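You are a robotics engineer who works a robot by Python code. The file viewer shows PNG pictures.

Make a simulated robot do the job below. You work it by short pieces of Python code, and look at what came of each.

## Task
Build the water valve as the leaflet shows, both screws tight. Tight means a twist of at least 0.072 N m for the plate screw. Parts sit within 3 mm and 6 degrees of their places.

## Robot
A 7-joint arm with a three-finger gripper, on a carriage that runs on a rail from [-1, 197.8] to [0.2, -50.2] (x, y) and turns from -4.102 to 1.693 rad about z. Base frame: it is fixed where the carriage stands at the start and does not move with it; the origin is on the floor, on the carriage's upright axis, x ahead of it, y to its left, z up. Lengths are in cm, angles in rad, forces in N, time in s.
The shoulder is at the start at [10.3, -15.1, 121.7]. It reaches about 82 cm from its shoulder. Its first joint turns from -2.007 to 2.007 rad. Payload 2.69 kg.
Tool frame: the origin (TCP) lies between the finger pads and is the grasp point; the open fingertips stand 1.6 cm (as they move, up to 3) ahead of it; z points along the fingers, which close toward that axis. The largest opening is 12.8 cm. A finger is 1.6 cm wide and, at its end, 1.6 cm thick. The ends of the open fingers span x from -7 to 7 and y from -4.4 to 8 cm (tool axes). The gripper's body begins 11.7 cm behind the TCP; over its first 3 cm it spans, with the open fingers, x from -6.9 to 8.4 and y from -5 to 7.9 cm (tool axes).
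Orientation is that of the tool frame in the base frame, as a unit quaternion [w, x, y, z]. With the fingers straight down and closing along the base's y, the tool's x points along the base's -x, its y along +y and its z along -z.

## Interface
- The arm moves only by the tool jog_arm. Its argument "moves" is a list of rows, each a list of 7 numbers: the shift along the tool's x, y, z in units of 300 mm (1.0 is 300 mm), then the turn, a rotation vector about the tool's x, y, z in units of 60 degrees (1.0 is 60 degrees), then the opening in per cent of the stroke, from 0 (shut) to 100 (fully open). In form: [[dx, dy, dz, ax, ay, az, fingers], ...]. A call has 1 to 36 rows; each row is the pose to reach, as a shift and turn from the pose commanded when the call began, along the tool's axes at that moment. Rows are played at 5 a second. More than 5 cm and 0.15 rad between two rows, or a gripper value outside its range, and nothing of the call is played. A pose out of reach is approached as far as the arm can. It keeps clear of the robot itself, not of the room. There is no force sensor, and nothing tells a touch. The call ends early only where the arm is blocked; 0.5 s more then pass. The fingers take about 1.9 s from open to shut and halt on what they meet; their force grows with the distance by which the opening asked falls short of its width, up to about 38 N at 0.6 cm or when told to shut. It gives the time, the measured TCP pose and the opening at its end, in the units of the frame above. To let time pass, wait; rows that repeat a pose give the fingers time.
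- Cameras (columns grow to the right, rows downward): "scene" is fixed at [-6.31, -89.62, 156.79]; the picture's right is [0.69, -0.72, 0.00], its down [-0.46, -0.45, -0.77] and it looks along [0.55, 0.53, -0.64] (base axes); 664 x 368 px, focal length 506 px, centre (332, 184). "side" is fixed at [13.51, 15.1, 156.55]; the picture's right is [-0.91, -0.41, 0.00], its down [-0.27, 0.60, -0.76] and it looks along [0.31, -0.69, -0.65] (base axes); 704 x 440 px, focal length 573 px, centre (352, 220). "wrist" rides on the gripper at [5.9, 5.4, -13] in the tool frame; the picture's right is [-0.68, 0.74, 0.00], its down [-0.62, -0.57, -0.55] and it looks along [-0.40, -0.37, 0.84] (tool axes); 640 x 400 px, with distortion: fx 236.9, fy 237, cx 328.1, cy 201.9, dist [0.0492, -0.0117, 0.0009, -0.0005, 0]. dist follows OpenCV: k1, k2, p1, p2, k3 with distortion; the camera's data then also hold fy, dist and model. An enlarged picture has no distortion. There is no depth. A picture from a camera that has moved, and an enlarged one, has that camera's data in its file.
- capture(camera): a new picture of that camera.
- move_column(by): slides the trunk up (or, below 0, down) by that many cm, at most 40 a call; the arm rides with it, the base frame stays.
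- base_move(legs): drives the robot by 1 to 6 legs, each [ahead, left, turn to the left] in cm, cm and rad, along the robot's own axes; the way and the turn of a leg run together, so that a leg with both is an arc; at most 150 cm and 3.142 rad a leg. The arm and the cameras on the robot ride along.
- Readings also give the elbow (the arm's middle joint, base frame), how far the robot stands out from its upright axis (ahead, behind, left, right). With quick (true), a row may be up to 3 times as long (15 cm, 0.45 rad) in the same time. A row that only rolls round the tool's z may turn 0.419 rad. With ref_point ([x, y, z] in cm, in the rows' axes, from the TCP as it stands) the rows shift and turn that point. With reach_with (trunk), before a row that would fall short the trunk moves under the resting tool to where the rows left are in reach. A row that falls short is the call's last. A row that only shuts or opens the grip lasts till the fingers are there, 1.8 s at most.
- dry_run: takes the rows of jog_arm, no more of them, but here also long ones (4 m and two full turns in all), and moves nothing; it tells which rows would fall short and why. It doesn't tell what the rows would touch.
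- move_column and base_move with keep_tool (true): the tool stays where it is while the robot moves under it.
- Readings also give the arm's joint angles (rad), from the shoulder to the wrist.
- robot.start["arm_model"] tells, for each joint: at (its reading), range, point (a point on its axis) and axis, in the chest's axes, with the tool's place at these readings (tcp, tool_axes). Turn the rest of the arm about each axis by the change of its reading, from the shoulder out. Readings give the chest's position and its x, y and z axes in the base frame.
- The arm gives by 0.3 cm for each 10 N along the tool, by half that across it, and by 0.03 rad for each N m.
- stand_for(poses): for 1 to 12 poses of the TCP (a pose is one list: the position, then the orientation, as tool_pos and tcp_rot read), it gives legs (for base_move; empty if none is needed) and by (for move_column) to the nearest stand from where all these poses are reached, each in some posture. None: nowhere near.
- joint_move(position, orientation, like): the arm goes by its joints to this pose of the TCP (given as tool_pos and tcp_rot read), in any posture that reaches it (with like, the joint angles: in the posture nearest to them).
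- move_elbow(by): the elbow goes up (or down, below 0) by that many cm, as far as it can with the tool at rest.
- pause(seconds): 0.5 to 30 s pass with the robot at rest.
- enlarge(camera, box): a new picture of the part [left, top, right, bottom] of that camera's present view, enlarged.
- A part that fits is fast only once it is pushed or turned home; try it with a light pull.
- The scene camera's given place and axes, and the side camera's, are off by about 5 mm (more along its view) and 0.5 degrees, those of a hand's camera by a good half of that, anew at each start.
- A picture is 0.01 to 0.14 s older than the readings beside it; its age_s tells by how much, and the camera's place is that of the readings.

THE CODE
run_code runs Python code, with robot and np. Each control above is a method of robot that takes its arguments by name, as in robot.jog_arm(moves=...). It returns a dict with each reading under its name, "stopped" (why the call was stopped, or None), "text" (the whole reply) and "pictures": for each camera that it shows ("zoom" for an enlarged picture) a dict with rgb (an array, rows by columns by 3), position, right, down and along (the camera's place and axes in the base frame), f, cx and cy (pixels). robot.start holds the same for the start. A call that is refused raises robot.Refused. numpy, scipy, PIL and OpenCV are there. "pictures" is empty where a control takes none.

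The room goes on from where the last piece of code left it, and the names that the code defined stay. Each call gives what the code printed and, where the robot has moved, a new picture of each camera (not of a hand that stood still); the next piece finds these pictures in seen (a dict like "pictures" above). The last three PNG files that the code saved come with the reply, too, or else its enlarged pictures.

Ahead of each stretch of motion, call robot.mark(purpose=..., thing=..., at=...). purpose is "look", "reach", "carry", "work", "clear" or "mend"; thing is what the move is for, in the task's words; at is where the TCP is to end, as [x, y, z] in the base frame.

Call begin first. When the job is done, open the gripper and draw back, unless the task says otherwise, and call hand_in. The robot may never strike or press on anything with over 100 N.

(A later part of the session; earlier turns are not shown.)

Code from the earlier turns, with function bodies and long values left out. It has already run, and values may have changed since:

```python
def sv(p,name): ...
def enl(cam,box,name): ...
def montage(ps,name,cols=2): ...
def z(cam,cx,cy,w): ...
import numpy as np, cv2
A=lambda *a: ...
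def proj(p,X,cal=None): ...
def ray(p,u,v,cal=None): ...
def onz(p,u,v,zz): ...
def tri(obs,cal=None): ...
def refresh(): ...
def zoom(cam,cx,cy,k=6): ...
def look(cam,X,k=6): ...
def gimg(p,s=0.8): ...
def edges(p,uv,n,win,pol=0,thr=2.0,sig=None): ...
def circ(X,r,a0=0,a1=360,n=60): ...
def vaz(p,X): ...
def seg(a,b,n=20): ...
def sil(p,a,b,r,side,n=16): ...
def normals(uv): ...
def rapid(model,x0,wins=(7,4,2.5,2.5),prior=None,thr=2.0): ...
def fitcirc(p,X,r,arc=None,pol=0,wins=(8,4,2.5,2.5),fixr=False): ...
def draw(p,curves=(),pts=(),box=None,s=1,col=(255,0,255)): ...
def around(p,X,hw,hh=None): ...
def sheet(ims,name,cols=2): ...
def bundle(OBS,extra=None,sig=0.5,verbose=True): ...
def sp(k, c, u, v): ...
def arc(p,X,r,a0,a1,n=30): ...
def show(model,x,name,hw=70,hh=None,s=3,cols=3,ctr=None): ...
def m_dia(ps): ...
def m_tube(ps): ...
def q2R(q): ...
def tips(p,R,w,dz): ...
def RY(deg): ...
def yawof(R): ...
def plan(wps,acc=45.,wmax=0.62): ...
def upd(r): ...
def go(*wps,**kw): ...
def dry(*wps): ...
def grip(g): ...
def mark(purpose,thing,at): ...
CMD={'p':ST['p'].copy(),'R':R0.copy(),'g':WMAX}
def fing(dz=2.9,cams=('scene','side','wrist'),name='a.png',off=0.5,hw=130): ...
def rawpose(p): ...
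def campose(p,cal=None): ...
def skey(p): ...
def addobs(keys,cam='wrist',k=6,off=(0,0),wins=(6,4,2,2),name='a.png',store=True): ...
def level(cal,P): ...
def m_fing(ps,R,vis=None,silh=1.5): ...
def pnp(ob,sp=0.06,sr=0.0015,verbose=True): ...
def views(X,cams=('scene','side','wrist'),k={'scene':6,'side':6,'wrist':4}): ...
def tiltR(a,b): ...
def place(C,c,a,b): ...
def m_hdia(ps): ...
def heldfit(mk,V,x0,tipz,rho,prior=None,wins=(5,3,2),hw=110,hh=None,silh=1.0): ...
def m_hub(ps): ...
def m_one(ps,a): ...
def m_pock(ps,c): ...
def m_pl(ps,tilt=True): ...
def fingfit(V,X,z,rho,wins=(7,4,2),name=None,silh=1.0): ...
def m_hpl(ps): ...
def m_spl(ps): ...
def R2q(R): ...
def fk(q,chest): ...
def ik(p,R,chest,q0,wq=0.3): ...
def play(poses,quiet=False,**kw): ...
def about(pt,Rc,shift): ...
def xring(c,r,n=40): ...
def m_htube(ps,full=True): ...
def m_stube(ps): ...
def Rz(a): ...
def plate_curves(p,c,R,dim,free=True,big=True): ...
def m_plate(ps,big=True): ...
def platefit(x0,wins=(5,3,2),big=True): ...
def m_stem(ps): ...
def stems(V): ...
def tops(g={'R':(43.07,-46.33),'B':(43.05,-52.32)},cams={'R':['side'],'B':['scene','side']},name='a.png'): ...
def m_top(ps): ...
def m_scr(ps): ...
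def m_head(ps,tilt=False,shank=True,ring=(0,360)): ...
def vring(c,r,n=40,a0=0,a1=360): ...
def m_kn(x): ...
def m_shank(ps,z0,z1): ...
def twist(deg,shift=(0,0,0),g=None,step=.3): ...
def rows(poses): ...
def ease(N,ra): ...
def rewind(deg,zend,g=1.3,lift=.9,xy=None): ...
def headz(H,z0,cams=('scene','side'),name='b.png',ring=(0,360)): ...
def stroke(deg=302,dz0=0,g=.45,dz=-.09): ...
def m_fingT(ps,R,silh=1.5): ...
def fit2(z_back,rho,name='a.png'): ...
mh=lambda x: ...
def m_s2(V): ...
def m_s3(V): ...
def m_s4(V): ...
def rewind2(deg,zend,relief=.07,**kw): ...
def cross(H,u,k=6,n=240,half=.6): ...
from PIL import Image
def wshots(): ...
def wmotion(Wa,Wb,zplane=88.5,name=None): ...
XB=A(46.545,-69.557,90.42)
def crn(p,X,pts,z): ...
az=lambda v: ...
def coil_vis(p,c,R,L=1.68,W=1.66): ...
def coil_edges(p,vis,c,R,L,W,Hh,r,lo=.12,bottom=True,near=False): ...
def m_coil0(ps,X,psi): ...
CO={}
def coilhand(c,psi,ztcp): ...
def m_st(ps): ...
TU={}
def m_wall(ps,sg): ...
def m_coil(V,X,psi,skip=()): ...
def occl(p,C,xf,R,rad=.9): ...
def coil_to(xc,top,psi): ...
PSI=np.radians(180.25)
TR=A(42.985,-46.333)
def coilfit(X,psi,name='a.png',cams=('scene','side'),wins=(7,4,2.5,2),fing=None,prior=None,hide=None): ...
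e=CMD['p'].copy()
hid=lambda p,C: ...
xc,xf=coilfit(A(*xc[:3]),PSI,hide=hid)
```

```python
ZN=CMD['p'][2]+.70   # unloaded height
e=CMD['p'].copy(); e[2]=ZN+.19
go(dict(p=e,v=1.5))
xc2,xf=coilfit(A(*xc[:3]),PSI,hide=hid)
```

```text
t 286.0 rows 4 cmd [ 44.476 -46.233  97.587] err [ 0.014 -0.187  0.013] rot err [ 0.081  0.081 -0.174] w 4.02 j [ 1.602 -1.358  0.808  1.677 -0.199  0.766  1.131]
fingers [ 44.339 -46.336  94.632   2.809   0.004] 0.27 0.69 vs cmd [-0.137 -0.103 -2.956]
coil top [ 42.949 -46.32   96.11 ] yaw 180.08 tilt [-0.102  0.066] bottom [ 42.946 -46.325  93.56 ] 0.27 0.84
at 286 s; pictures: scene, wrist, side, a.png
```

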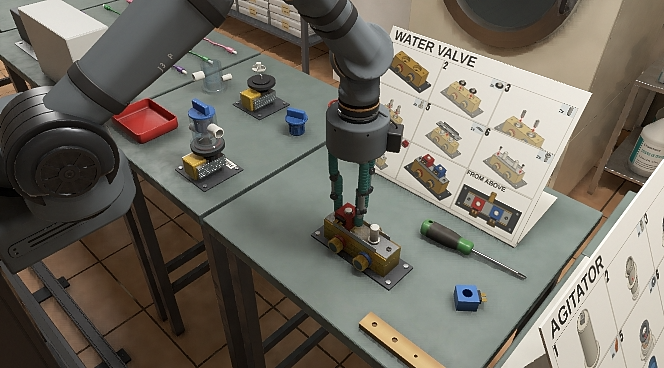

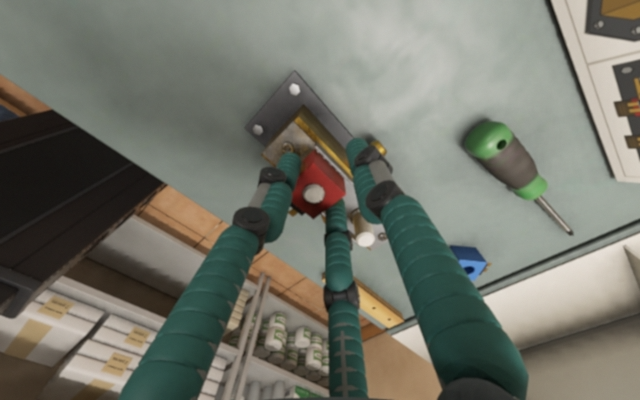

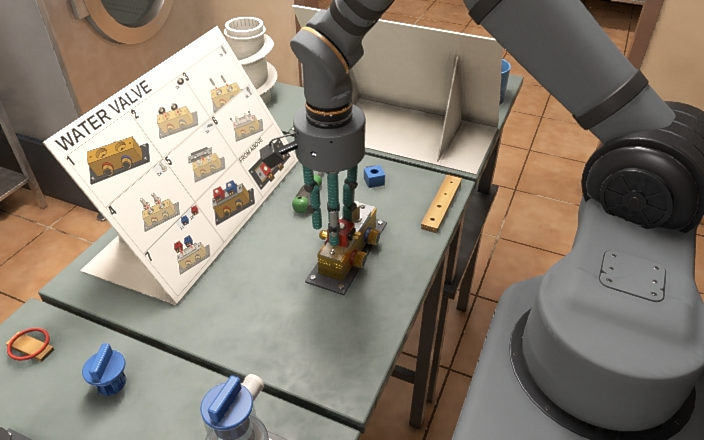

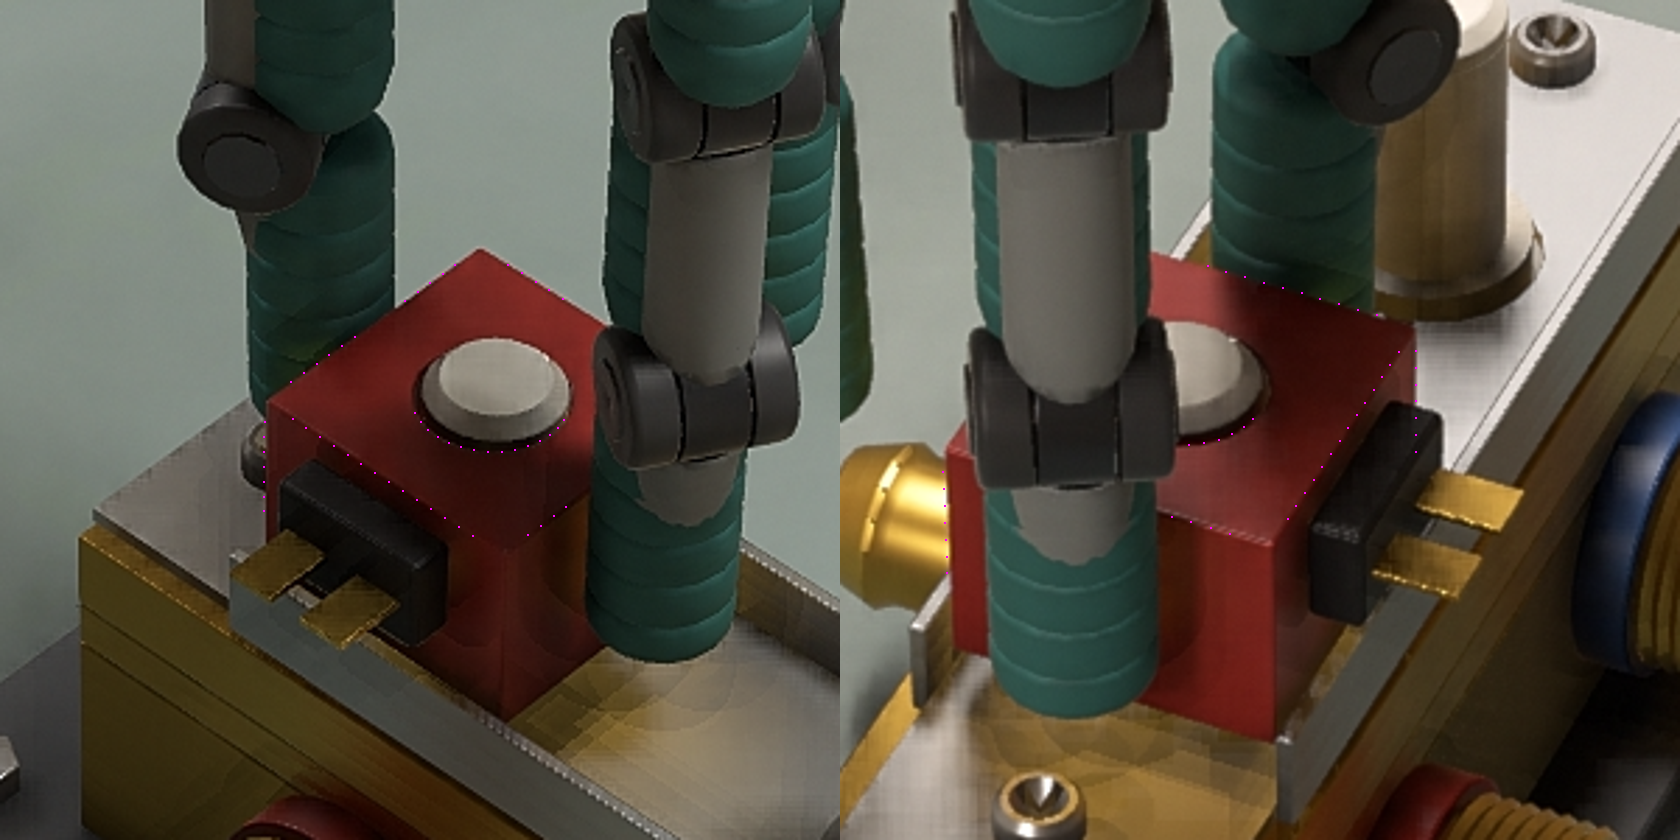

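```python
a=robot.enlarge(camera='side',box=[205,178,265,228])['pictures']['zoom']['rgb']
b=robot.enlarge(camera='scene',box=[400,148,480,204])['pictures']['zoom']['rgb']
c=robot.enlarge(camera='side',box=[165,200,235,280])['pictures']['zoom']['rgb']
d=robot.enlarge(camera='wrist',box=[540,0,640,100])['pictures']['zoom']['rgb']
sheet([Image.fromarray(x).resize((int(x.shape[1]*1.4),int(x.shape[0]*1.4)),Image.LANCZOS) for x in (a,b,c,d)],'a.png',2)
```

```text
at 286 s; pictures: a.png
```

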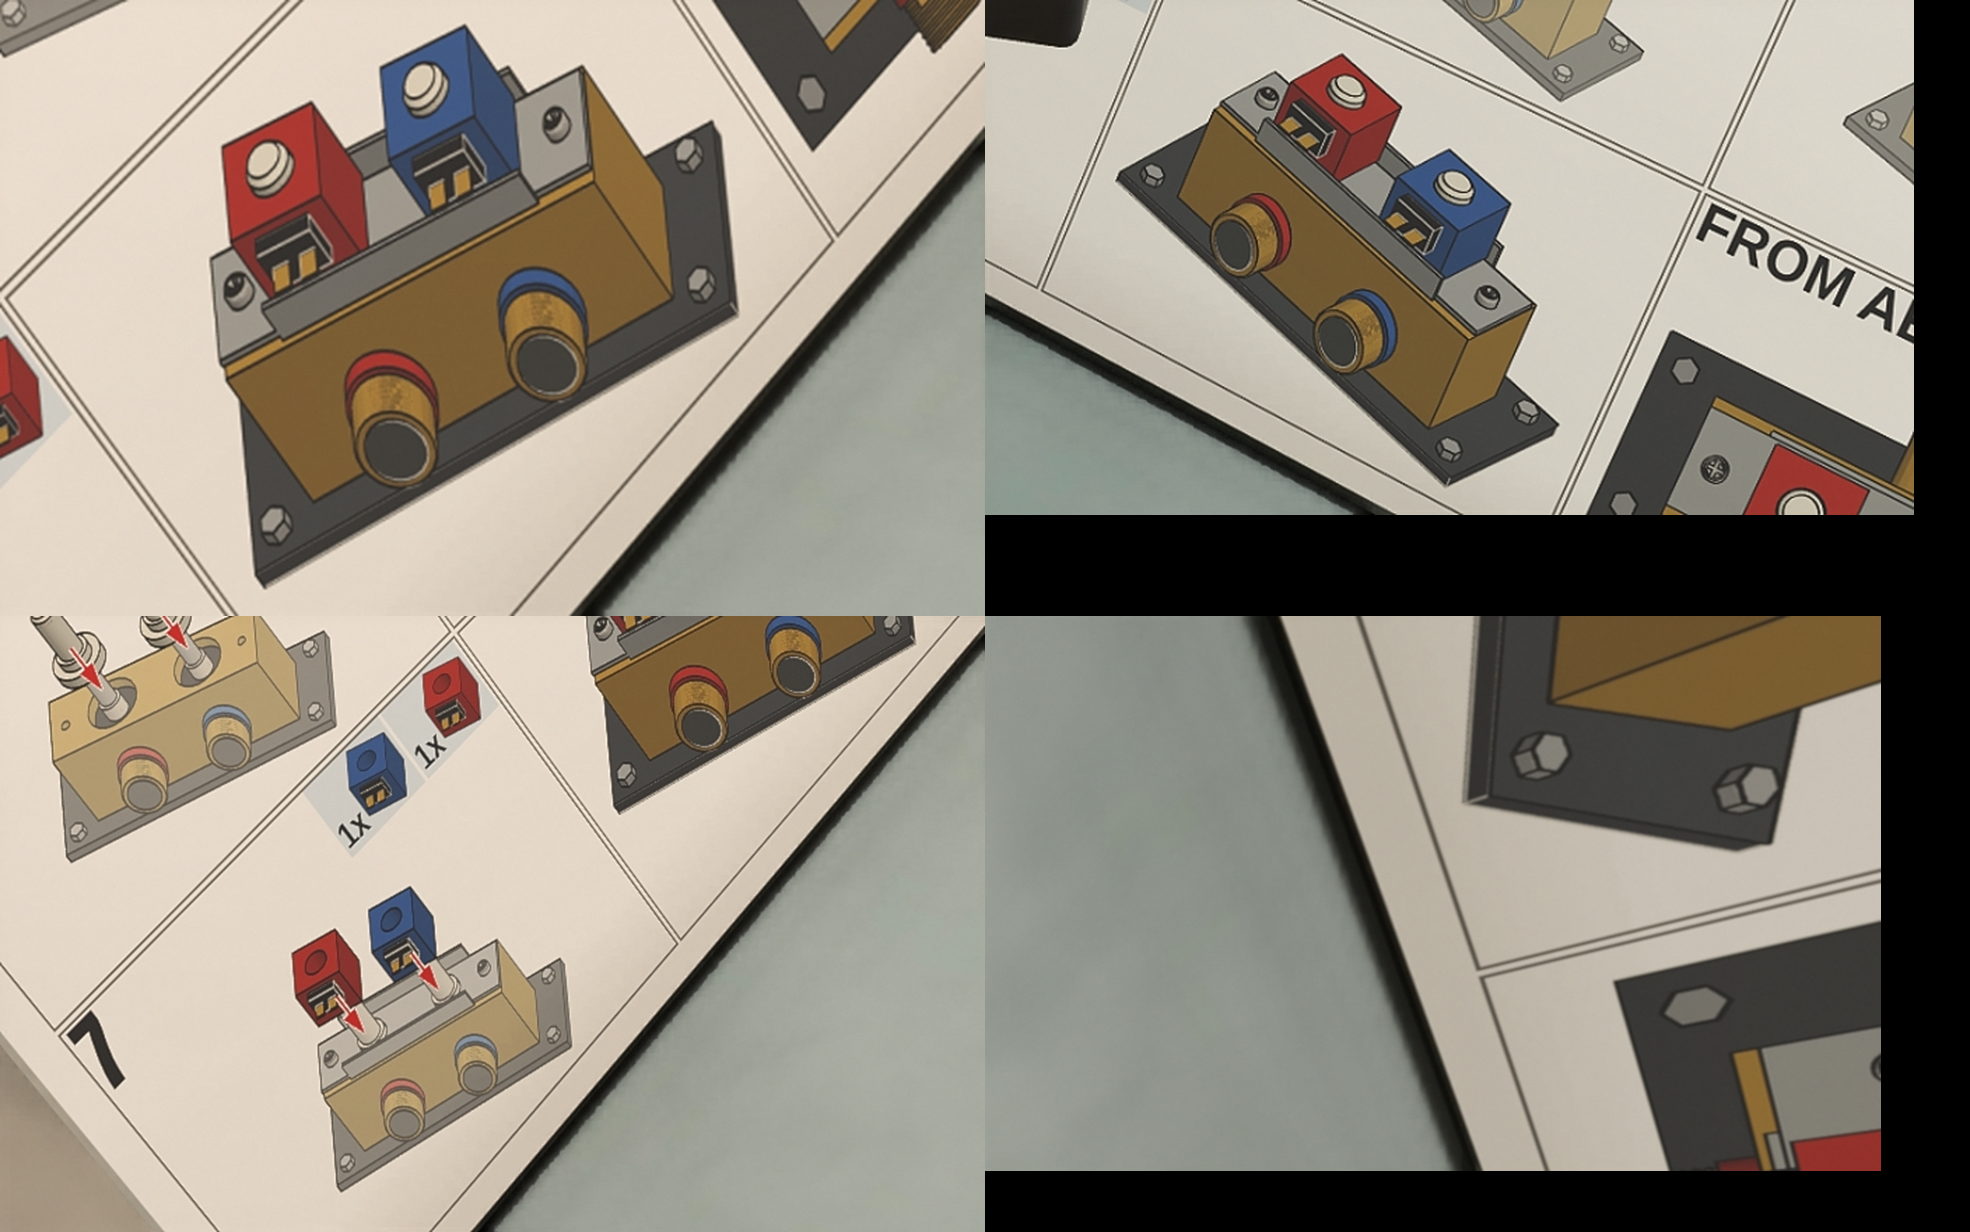

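```python
gB=TU['B'][:2]
Vt=views([*gB,94.6],('scene','side'))
def m_col(ps):
    def m(x):
        X,Y,Z,r,z2,r2=x; o=[]
        for p in ps:
            o+=[(p,arc(p,A(X,Y,Z),r,70,290),0),(p,arc(p,A(X,Y,Z),r2,115,245),0)]+[(p,sil(p,A(X,Y,93.6),A(X,Y,95.2),r2,s,12),0) for s in (1,-1)]
        return o
    return m
m=m_col([Vt['scene']]); x,i=rapid(m,[*gB,93.33,1.05,0,.775],wins=(3,2,1.5),prior=[.003,.003,1,1,1,1]); print('collar',x,i['med'],i['inl'])
ims=show(m,x,None,70,110,s=4)
Vb=views(XB-A(0,0,1),('scene','side')); m=m_coil0(list(Vb.values()),XB,CO['blue'][3]); xb,i=rapid(m,CO['blue'],wins=(3,2,1.5)); print(xb[:3],np.degrees(xb[3]),xb[4:],i['med'],i['inl'])
ims+=show(m,xb,None,110,110,s=3)
sheet(ims,'a.png',2)
```

```text
collar [ 43.041 -52.317  93.337   1.047   0.      0.773] 0.1 1.01
[ 46.538 -69.555  90.424] -49.433770206060494 [1.685 1.683 2.554 0.833] 0.14 1.0
at 286 s; pictures: a.png
```

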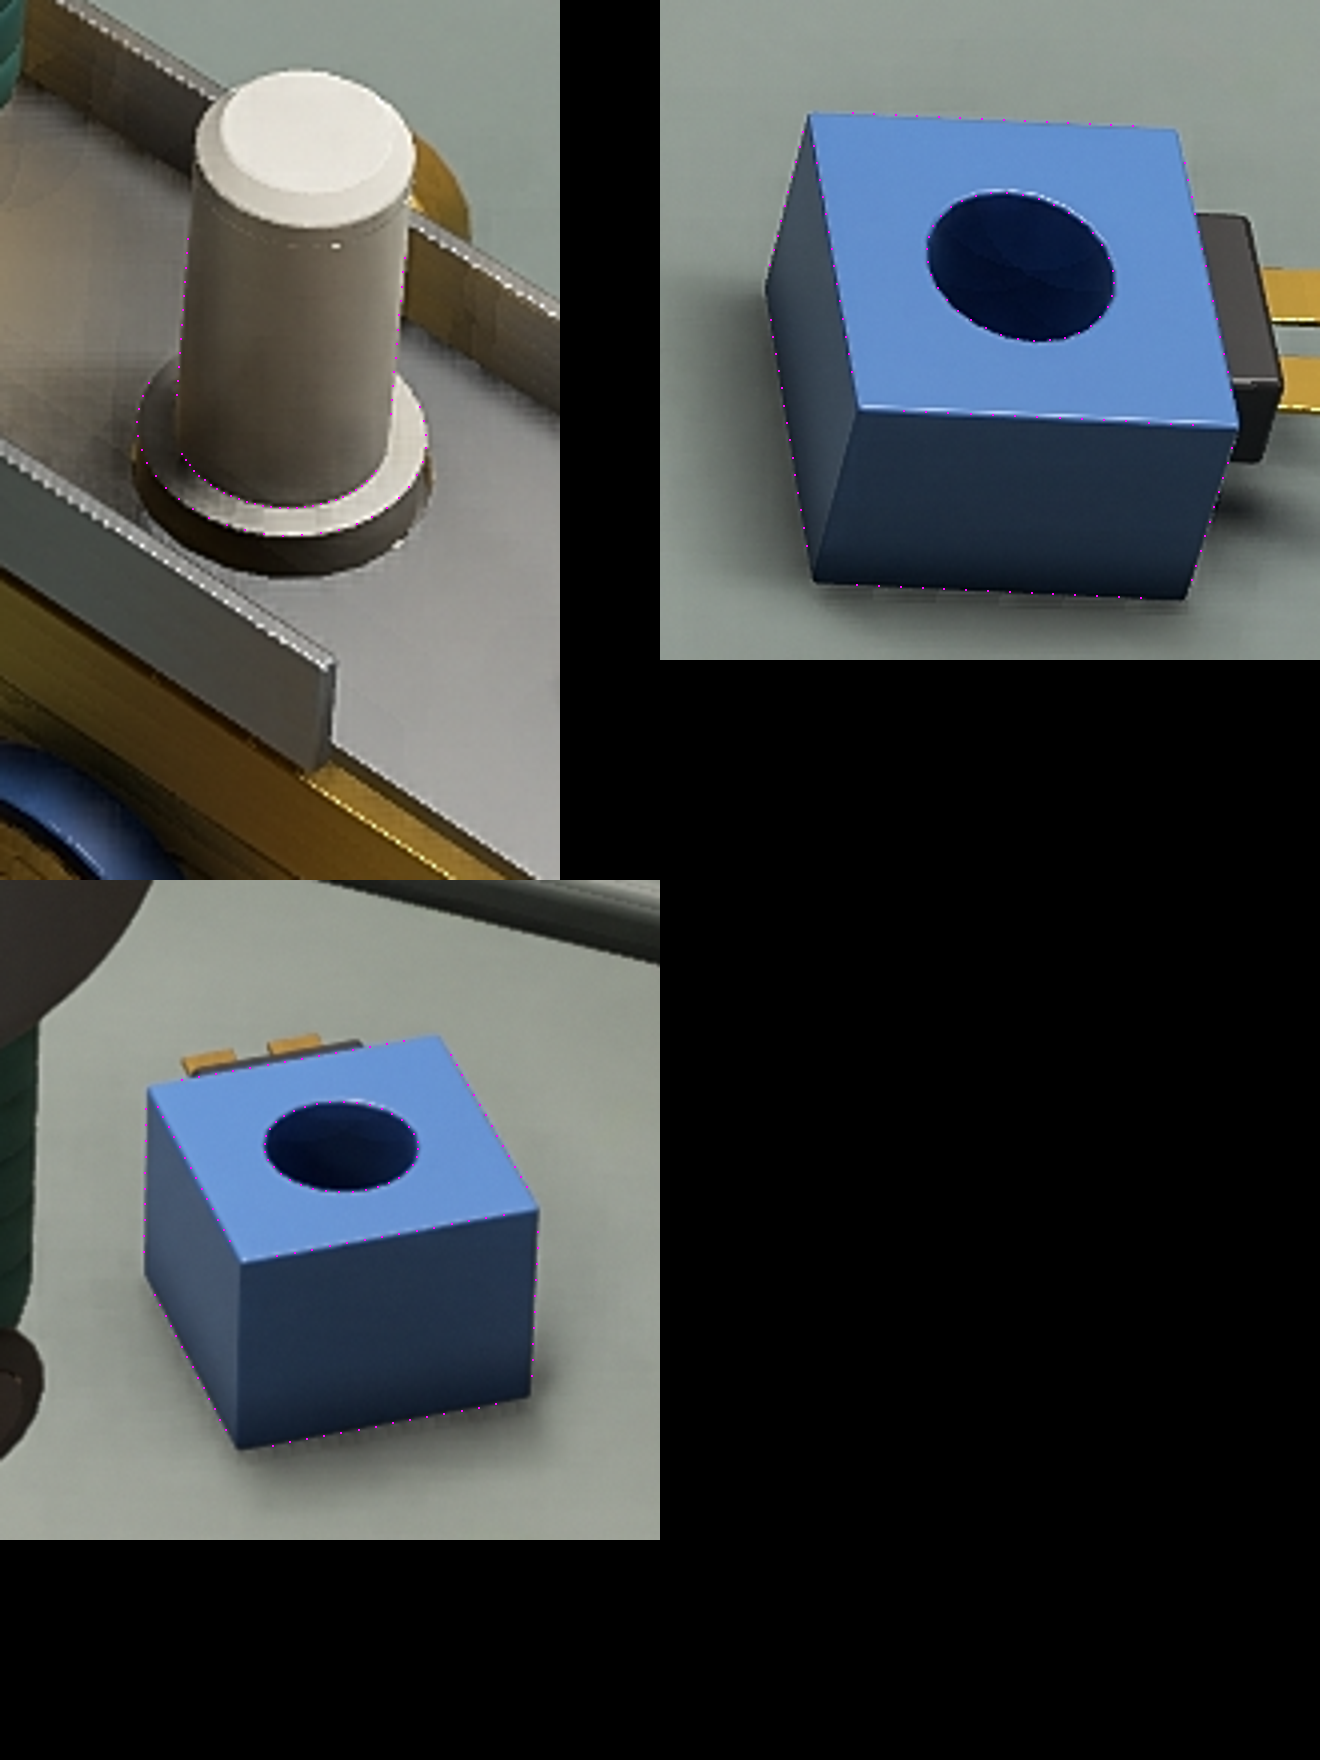

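```python
e=CMD['p'].copy()+A(.03,0,0); e[2]=ZN-1.1
go(dict(p=e,v=1.8))
xc,xf=coilfit(A(*xc[:3]),PSI,hide=hid)
```

```text
t 286.9 rows 4 cmd [ 44.506 -46.233  96.297] err [ 0.074 -0.217  1.173] rot err [-0.081  0.243 -0.174] w 4.02 j [ 1.592 -1.346  0.822  1.667 -0.201  0.766  1.131]
fingers [ 44.398 -46.39   94.43    2.81    0.004] 0.27 0.67 vs cmd [-0.108 -0.157 -1.867]
coil top [ 43.004 -46.385  95.914] yaw 180.14 tilt [0.133 0.173] bottom [ 42.996 -46.379  93.364] 0.33 0.9
at 287 s; pictures: scene, wrist, side, a.png
```

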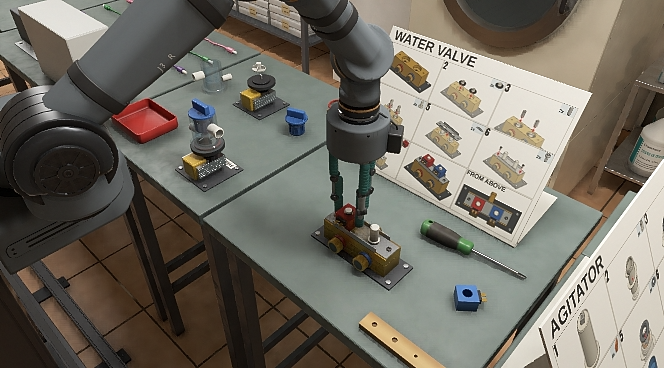

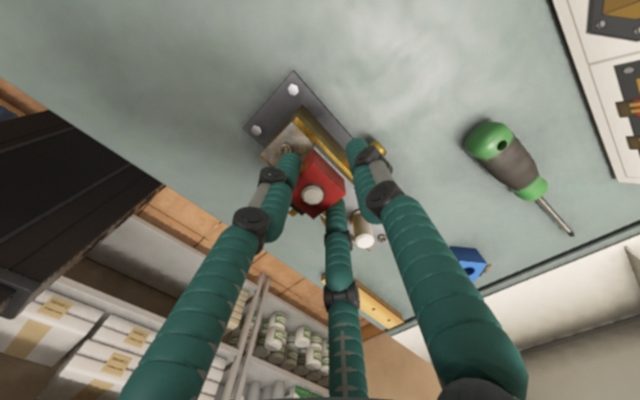

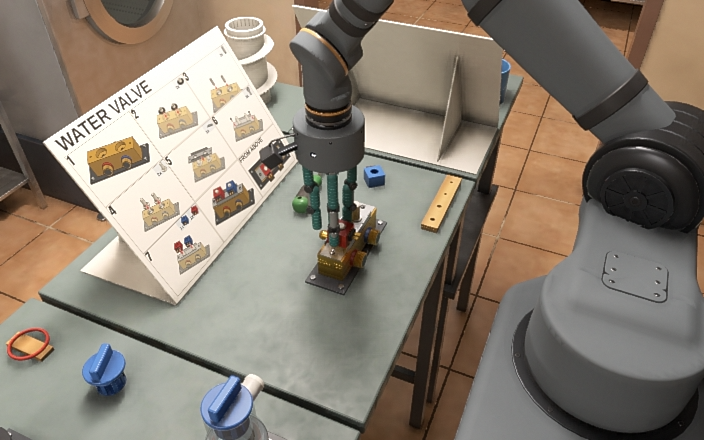

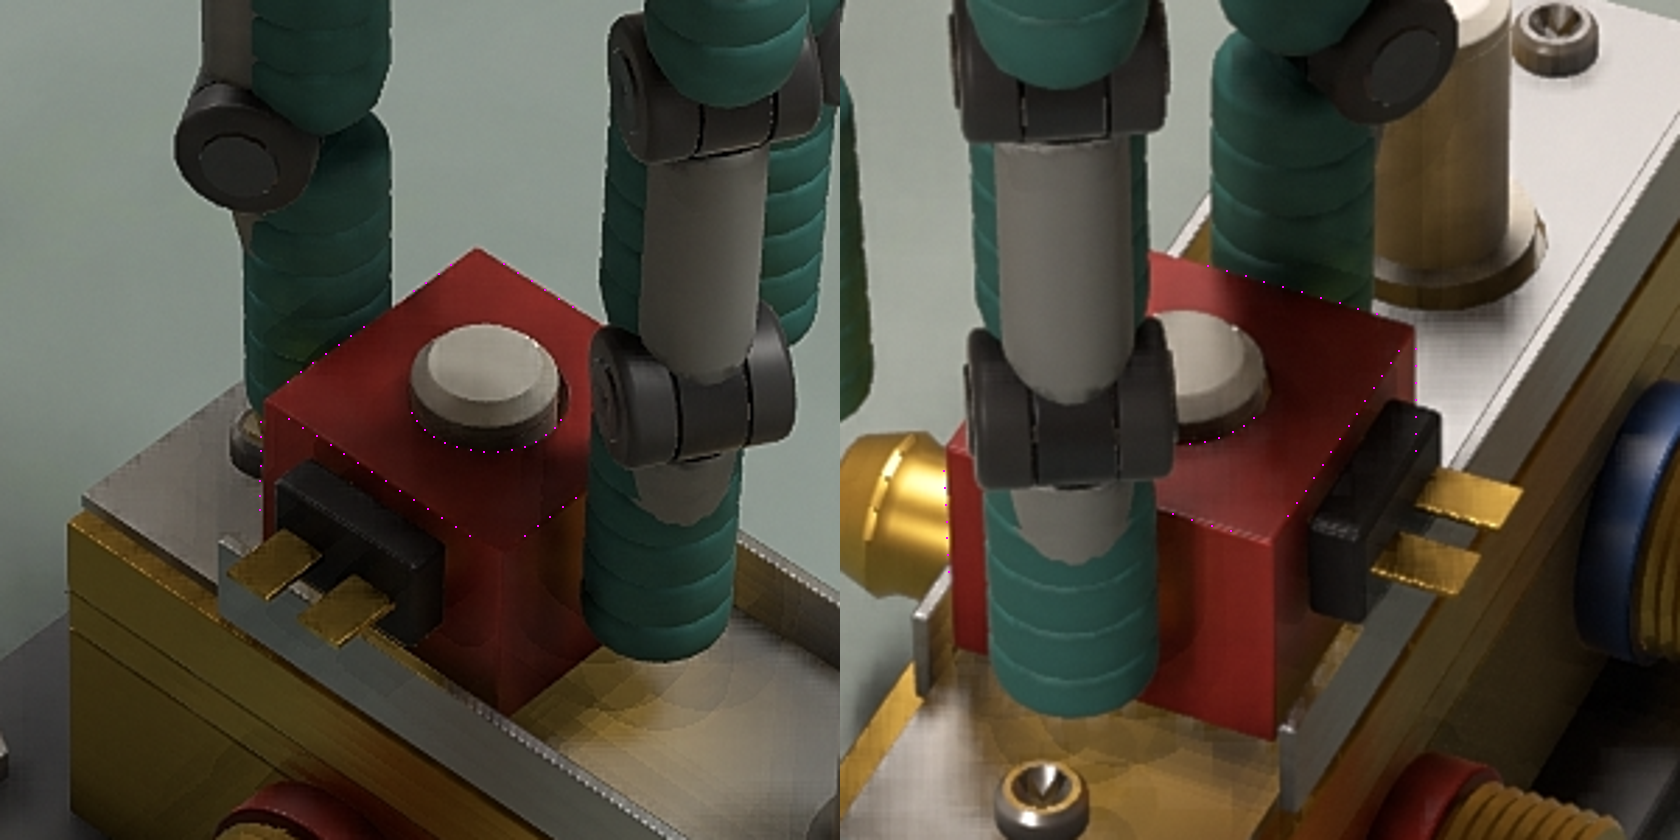

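```python
e=CMD['p'].copy(); e[2]=ZN-.06
mark('clear','red coil',e+A(0,0,3.3))
play([(CMD['p']+(e-CMD['p'])*k,CMD['R'],CMD['g']) for k in (.4,.8,1)]+[(e,CMD['R'],5.2)],quiet=True)
FO=A(-.11,.0,0)
hp=coilhand(xb,xb[3],90.42-1.45+2.87)-FO; Rp=RY(np.degrees(xb[3])+90); print(hp,yawof(Rp))
mark('reach','blue coil',hp)
go(dict(p=e+A(0,0,3.6),v=7,b=.9),dict(p=A(45.2,-61.5,101.0),R=RY(-5),v=12,b=2.5),dict(p=hp+A(0,.2,4.2),R=Rp,v=12,b=1.3),dict(p=hp+A(0,0,2.0),v=5),wmax=.68)
V=views(A(hp[0],hp[1],91.3),('scene','side'),{'scene':5,'side':5}); xf=fingfit(V,hp+FO,hp[2]+2-2.87,3.4,name='a.png'); want=coilhand(xb,xb[3],0); print('want',want)
```

```text
[ 45.719 -68.469  91.84 ] 40.566229793939506
t 293.1 rows 23 cmd [ 45.719 -68.469  93.84 ] err [ 0.091 -0.211  0.17 ] rot err [-0.028 -0.255 -0.218] w 5.19 j [ 1.381 -0.66   1.173  1.018 -0.3    1.112 -1.726]
fingers [ 45.625 -68.616  90.949   3.417   0.006] 0.2 0.94 vs cmd [-0.094 -0.147 -2.891]
want [ 45.609 -68.469   0.   ]
at 293 s; pictures: scene, wrist, side, a.png
```

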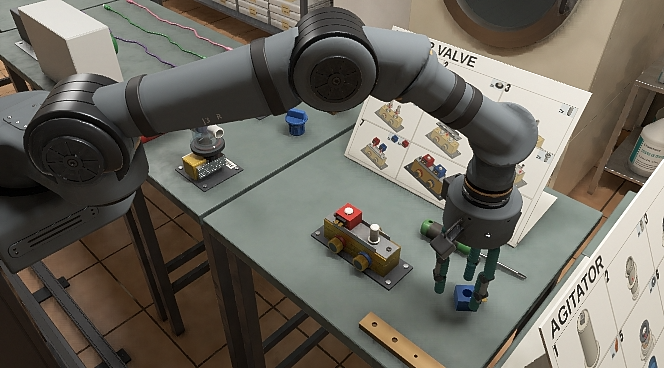

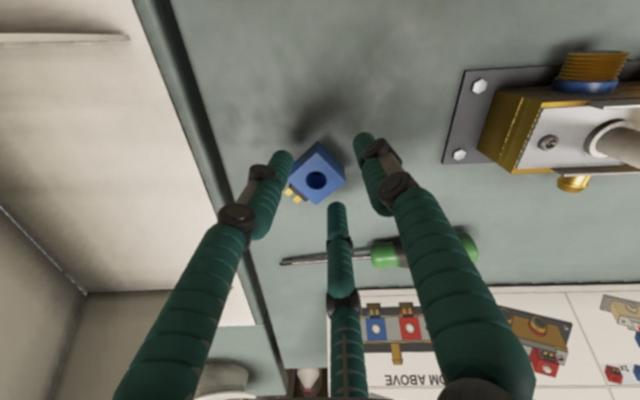

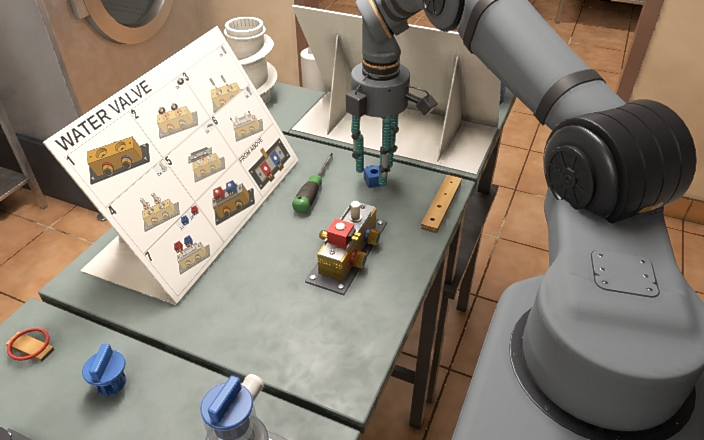

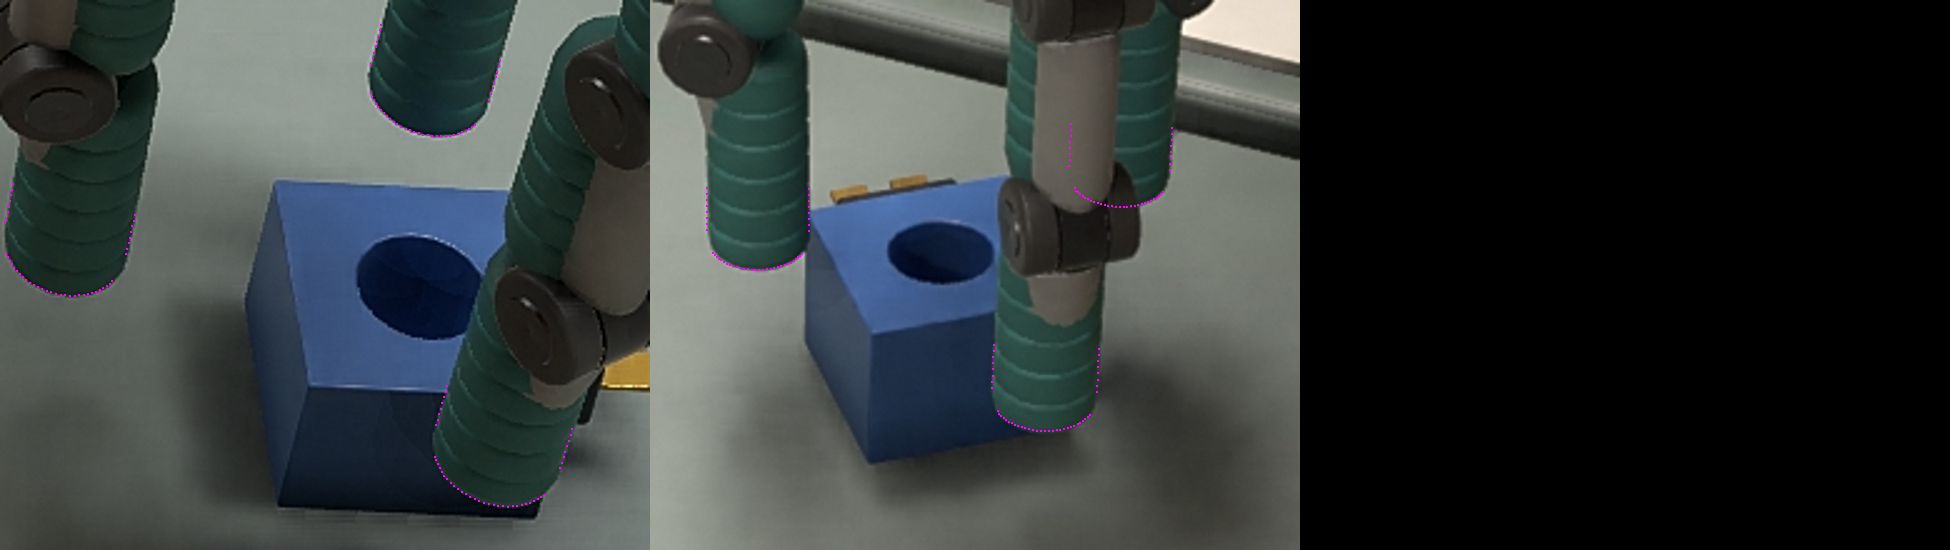

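```python
Vt=views([*TU['B'][:2],95.],('scene','side')); m=m_st(list(Vt.values())); xB,i=rapid(m,TU['B'],wins=(4,2.5,2)); print('stem B',xB[:3],i['med'],i['inl'])
e=CMD['p']+A(-.016,.15,0)
ps=plan([dict(p=e+A(0,0,-.6),v=4,b=.3),dict(p=e+A(0,0,-1.98),v=4)])
play(ps+[(ps[-1][0],ps[-1][1],3.55)])
FO=A(-.09,-.14,0)
xc,xf=coilfit(A(*xb[:3]),xb[3])
```

```text
stem B [ 43.04  -52.316  96.377] 0.2 0.93
t 299.0 rows 4 cmd [ 45.703 -68.319  91.86 ] err [ 0.067 -0.091  0.02 ] rot err [-0.215 -0.079 -0.071] w 3.99 j [ 1.381 -0.661  1.215  1.016 -0.286  1.063 -1.709]
fingers [ 45.598 -68.43   88.924   2.815   0.005] 0.26 0.75 vs cmd [-0.105 -0.11  -2.936]
coil top [ 46.516 -69.517  90.424] yaw -49.58 tilt [-0.048  0.116] bottom [ 46.511 -69.52   87.874] 0.18 0.97
at 299 s; pictures: scene, wrist, side, a.png
```

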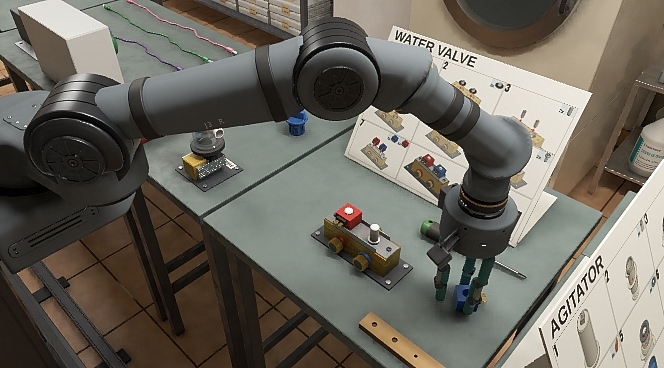

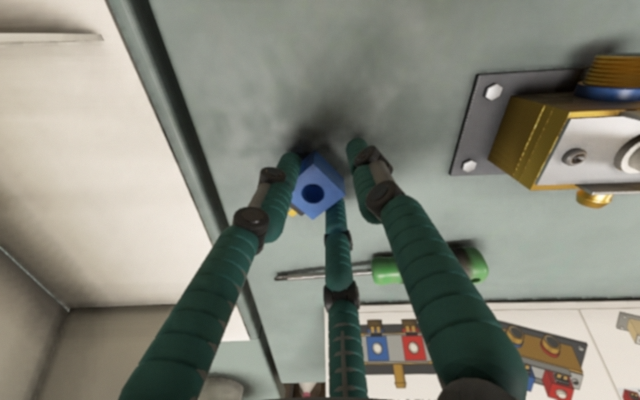

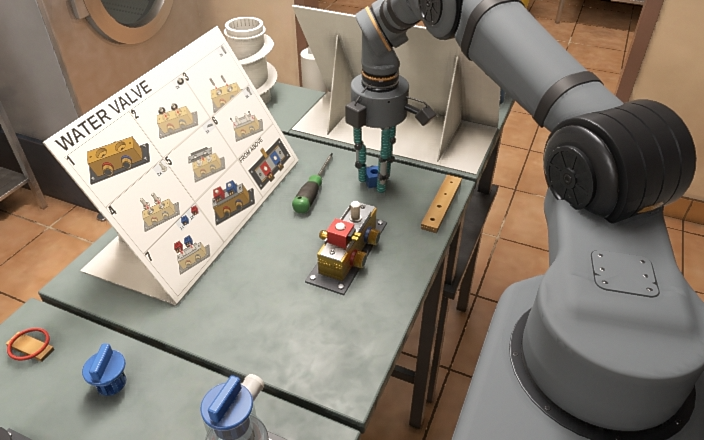

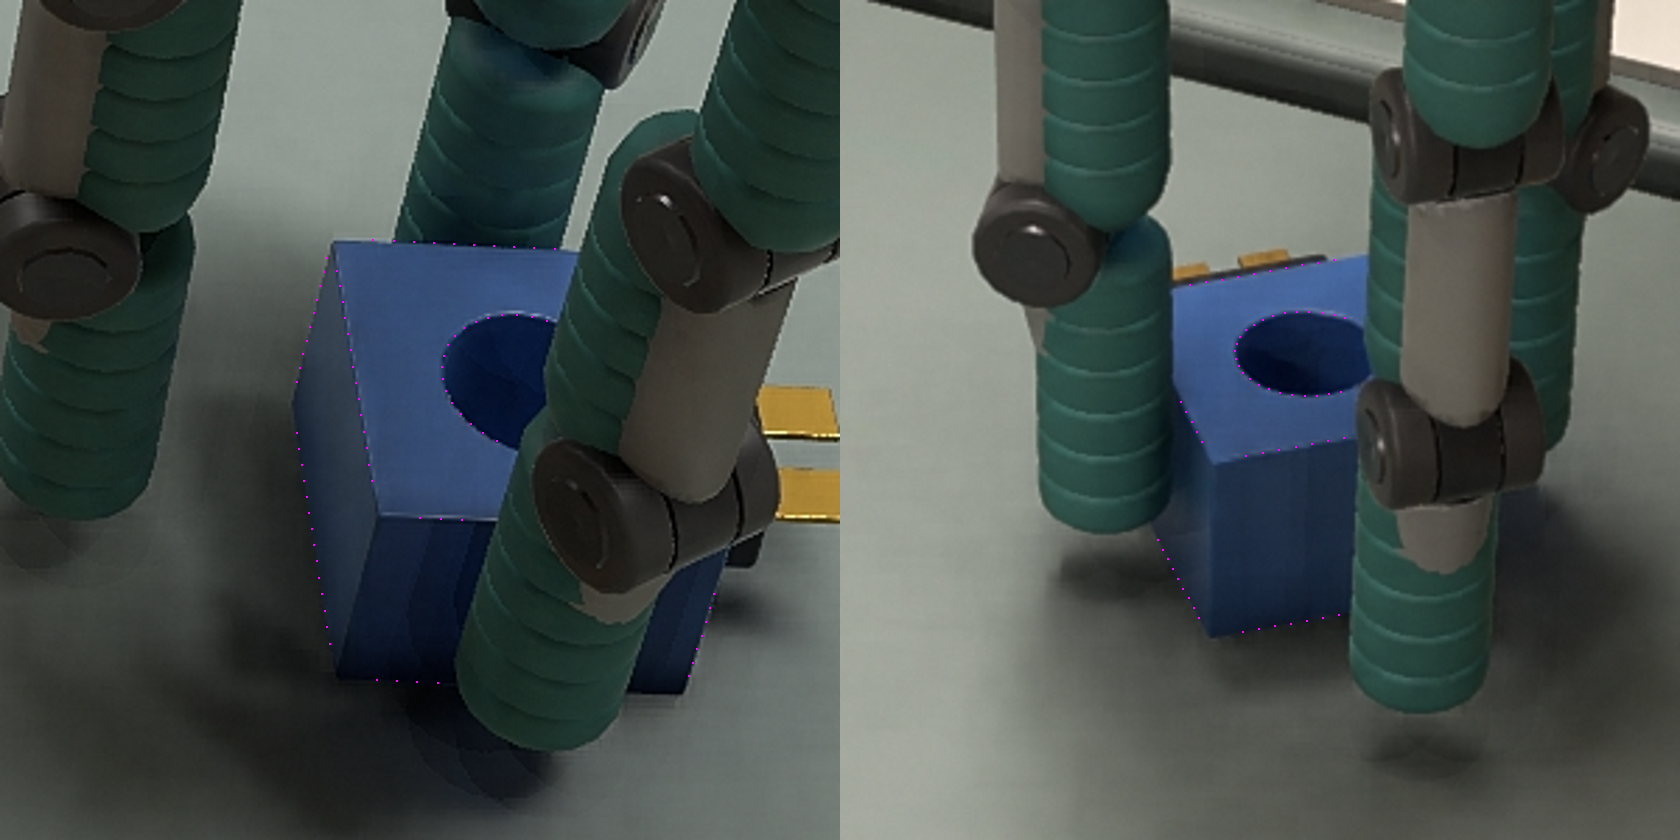

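```python
FO=A(-.105,-.11,0); TB2=A(43.025,-52.317)
T=coil_to(xc,A(*TB2,99.40),PSI); T['p']+=A(-.03,0,0); print(T['p'],yawof(T['R']))
mark('carry','blue coil',T['p']-A(0,0,3.5))
c=CMD['p'].copy()
go(dict(p=c+A(0,0,1.6),v=7,b=.8),dict(p=A(45.3,-64.,101.3),R=RY(-22),v=14,b=3),dict(p=T['p']+A(0,-.4,1.1),R=T['R'],v=14,b=.8),dict(p=T['p'],v=3),wmax=.68)
xc,xf=coilfit(A(*TB2,99.36),PSI)
```

```text
[ 44.524 -52.207 100.836] -89.60453634965026
t 303.7 rows 21 cmd [ 44.524 -52.207 100.836] err [ 0.116 -0.183  0.104] rot err [-0.243  0.08  -0.071] w 3.99 j [ 1.543 -1.155  0.757  1.602 -0.248  0.909  0.944]
fingers [ 44.417 -52.333  97.889   2.799   0.001] 0.45 0.61 vs cmd [-0.107 -0.126 -2.946]
coil top [ 42.986 -52.331  99.386] yaw 180.28 tilt [-0.934 -0.03 ] bottom [ 42.987 -52.373  96.836] 0.33 0.81
at 304 s; pictures: scene, wrist, side, a.png
```

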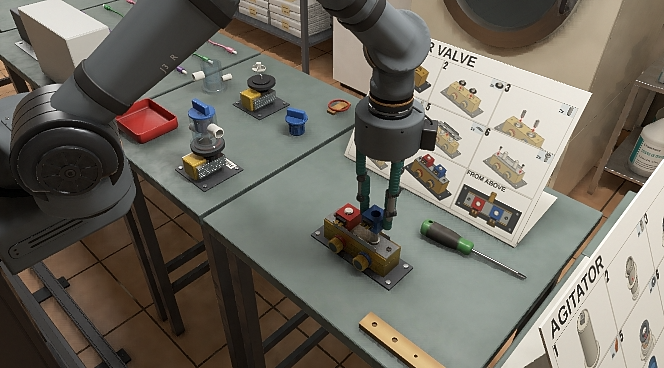

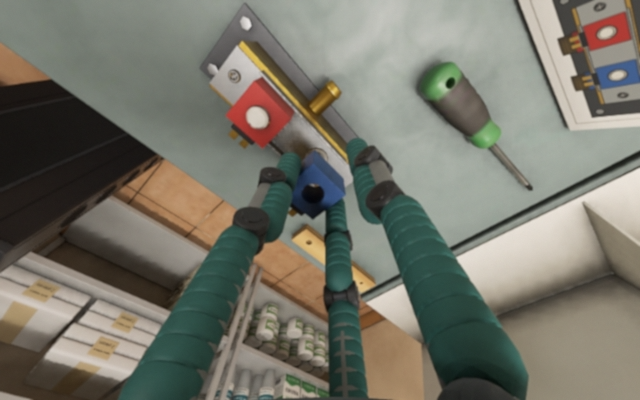

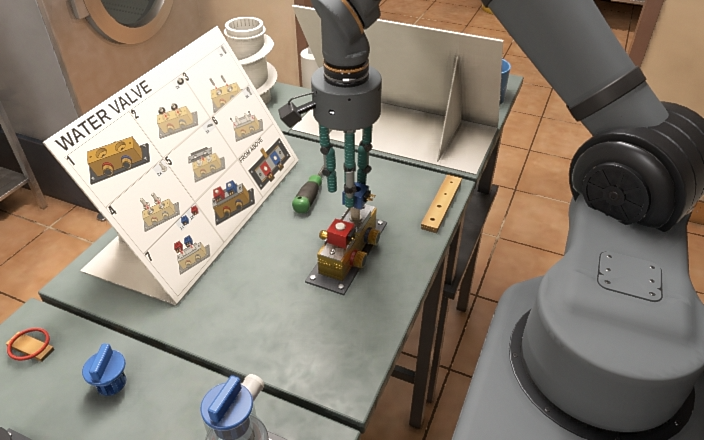

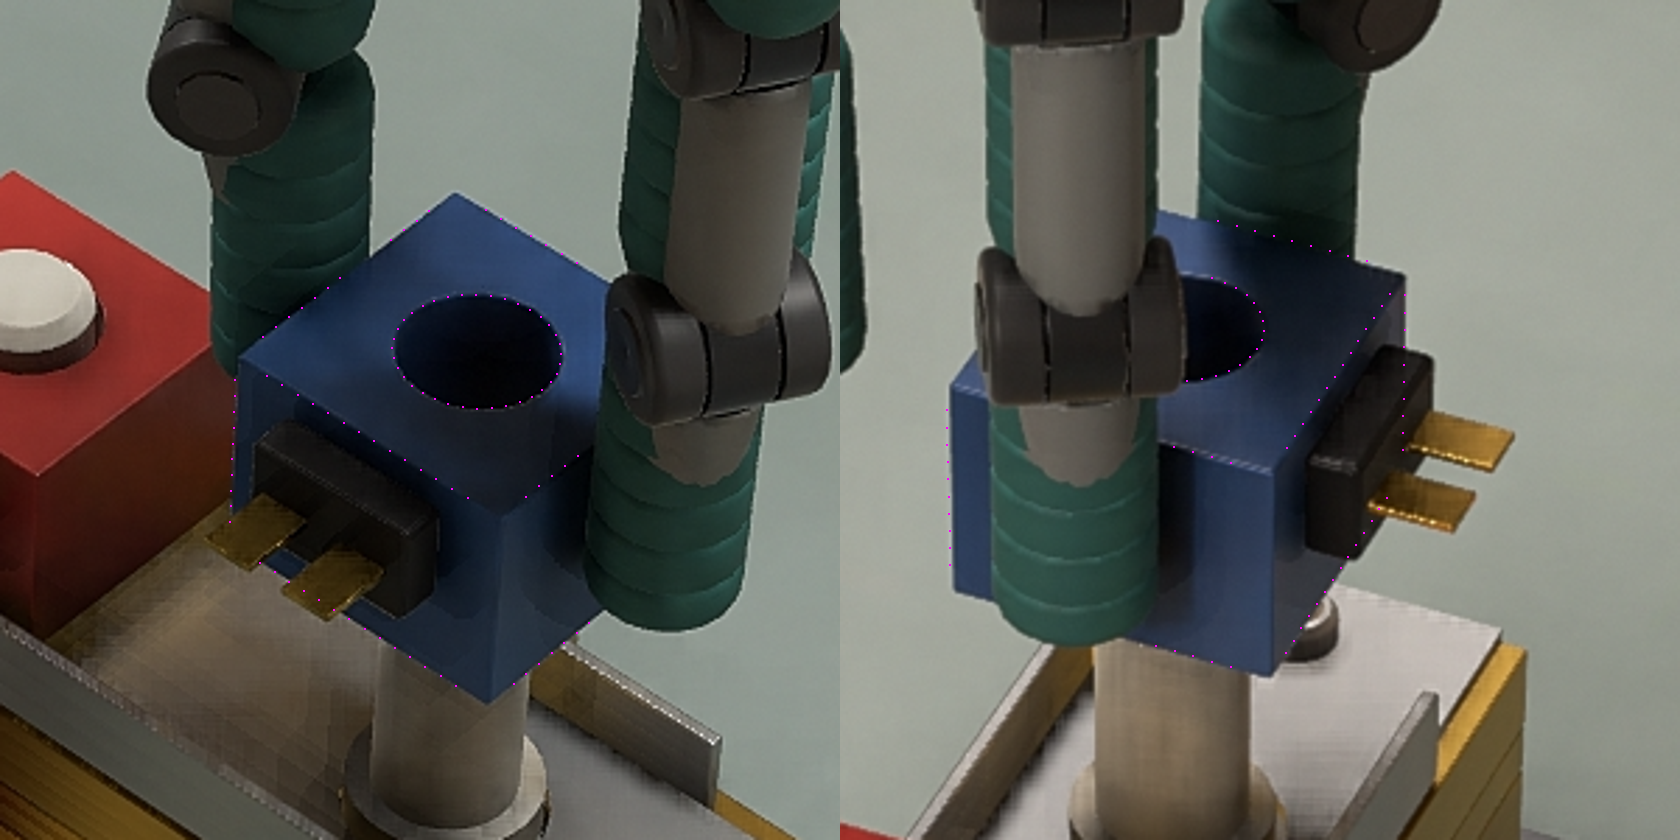

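```python
e=CMD['p']+A(.045,.04,0); ZN=CMD['p'][2]-(xc[2]-95.914)
go(dict(p=e+A(0,0,-.25),v=1.5,b=.1),dict(p=e+A(0,0,-2.6),v=2.2,b=.2),dict(p=A(e[0],e[1],ZN-.15),v=1.4))
xc,xf=coilfit(A(*TB2,95.92),PSI,hide=hid)
```

```text
t 306.1 rows 11 cmd [ 44.569 -52.167  97.214] err [ 0.161 -0.133  0.366] rot err [-0.243  0.08  -0.071] w 3.99 j [ 1.546 -1.161  0.84   1.607 -0.22   0.81   0.976]
fingers [ 44.507 -52.28   94.441   2.8    -0.   ] 0.29 0.56 vs cmd [-0.062 -0.113 -2.773]
coil top [ 43.077 -52.28   95.913] yaw 180.48 tilt [-0.248 -0.116] bottom [ 43.082 -52.291  93.363] 0.27 0.93
at 306 s; pictures: scene, wrist, side, a.png
```

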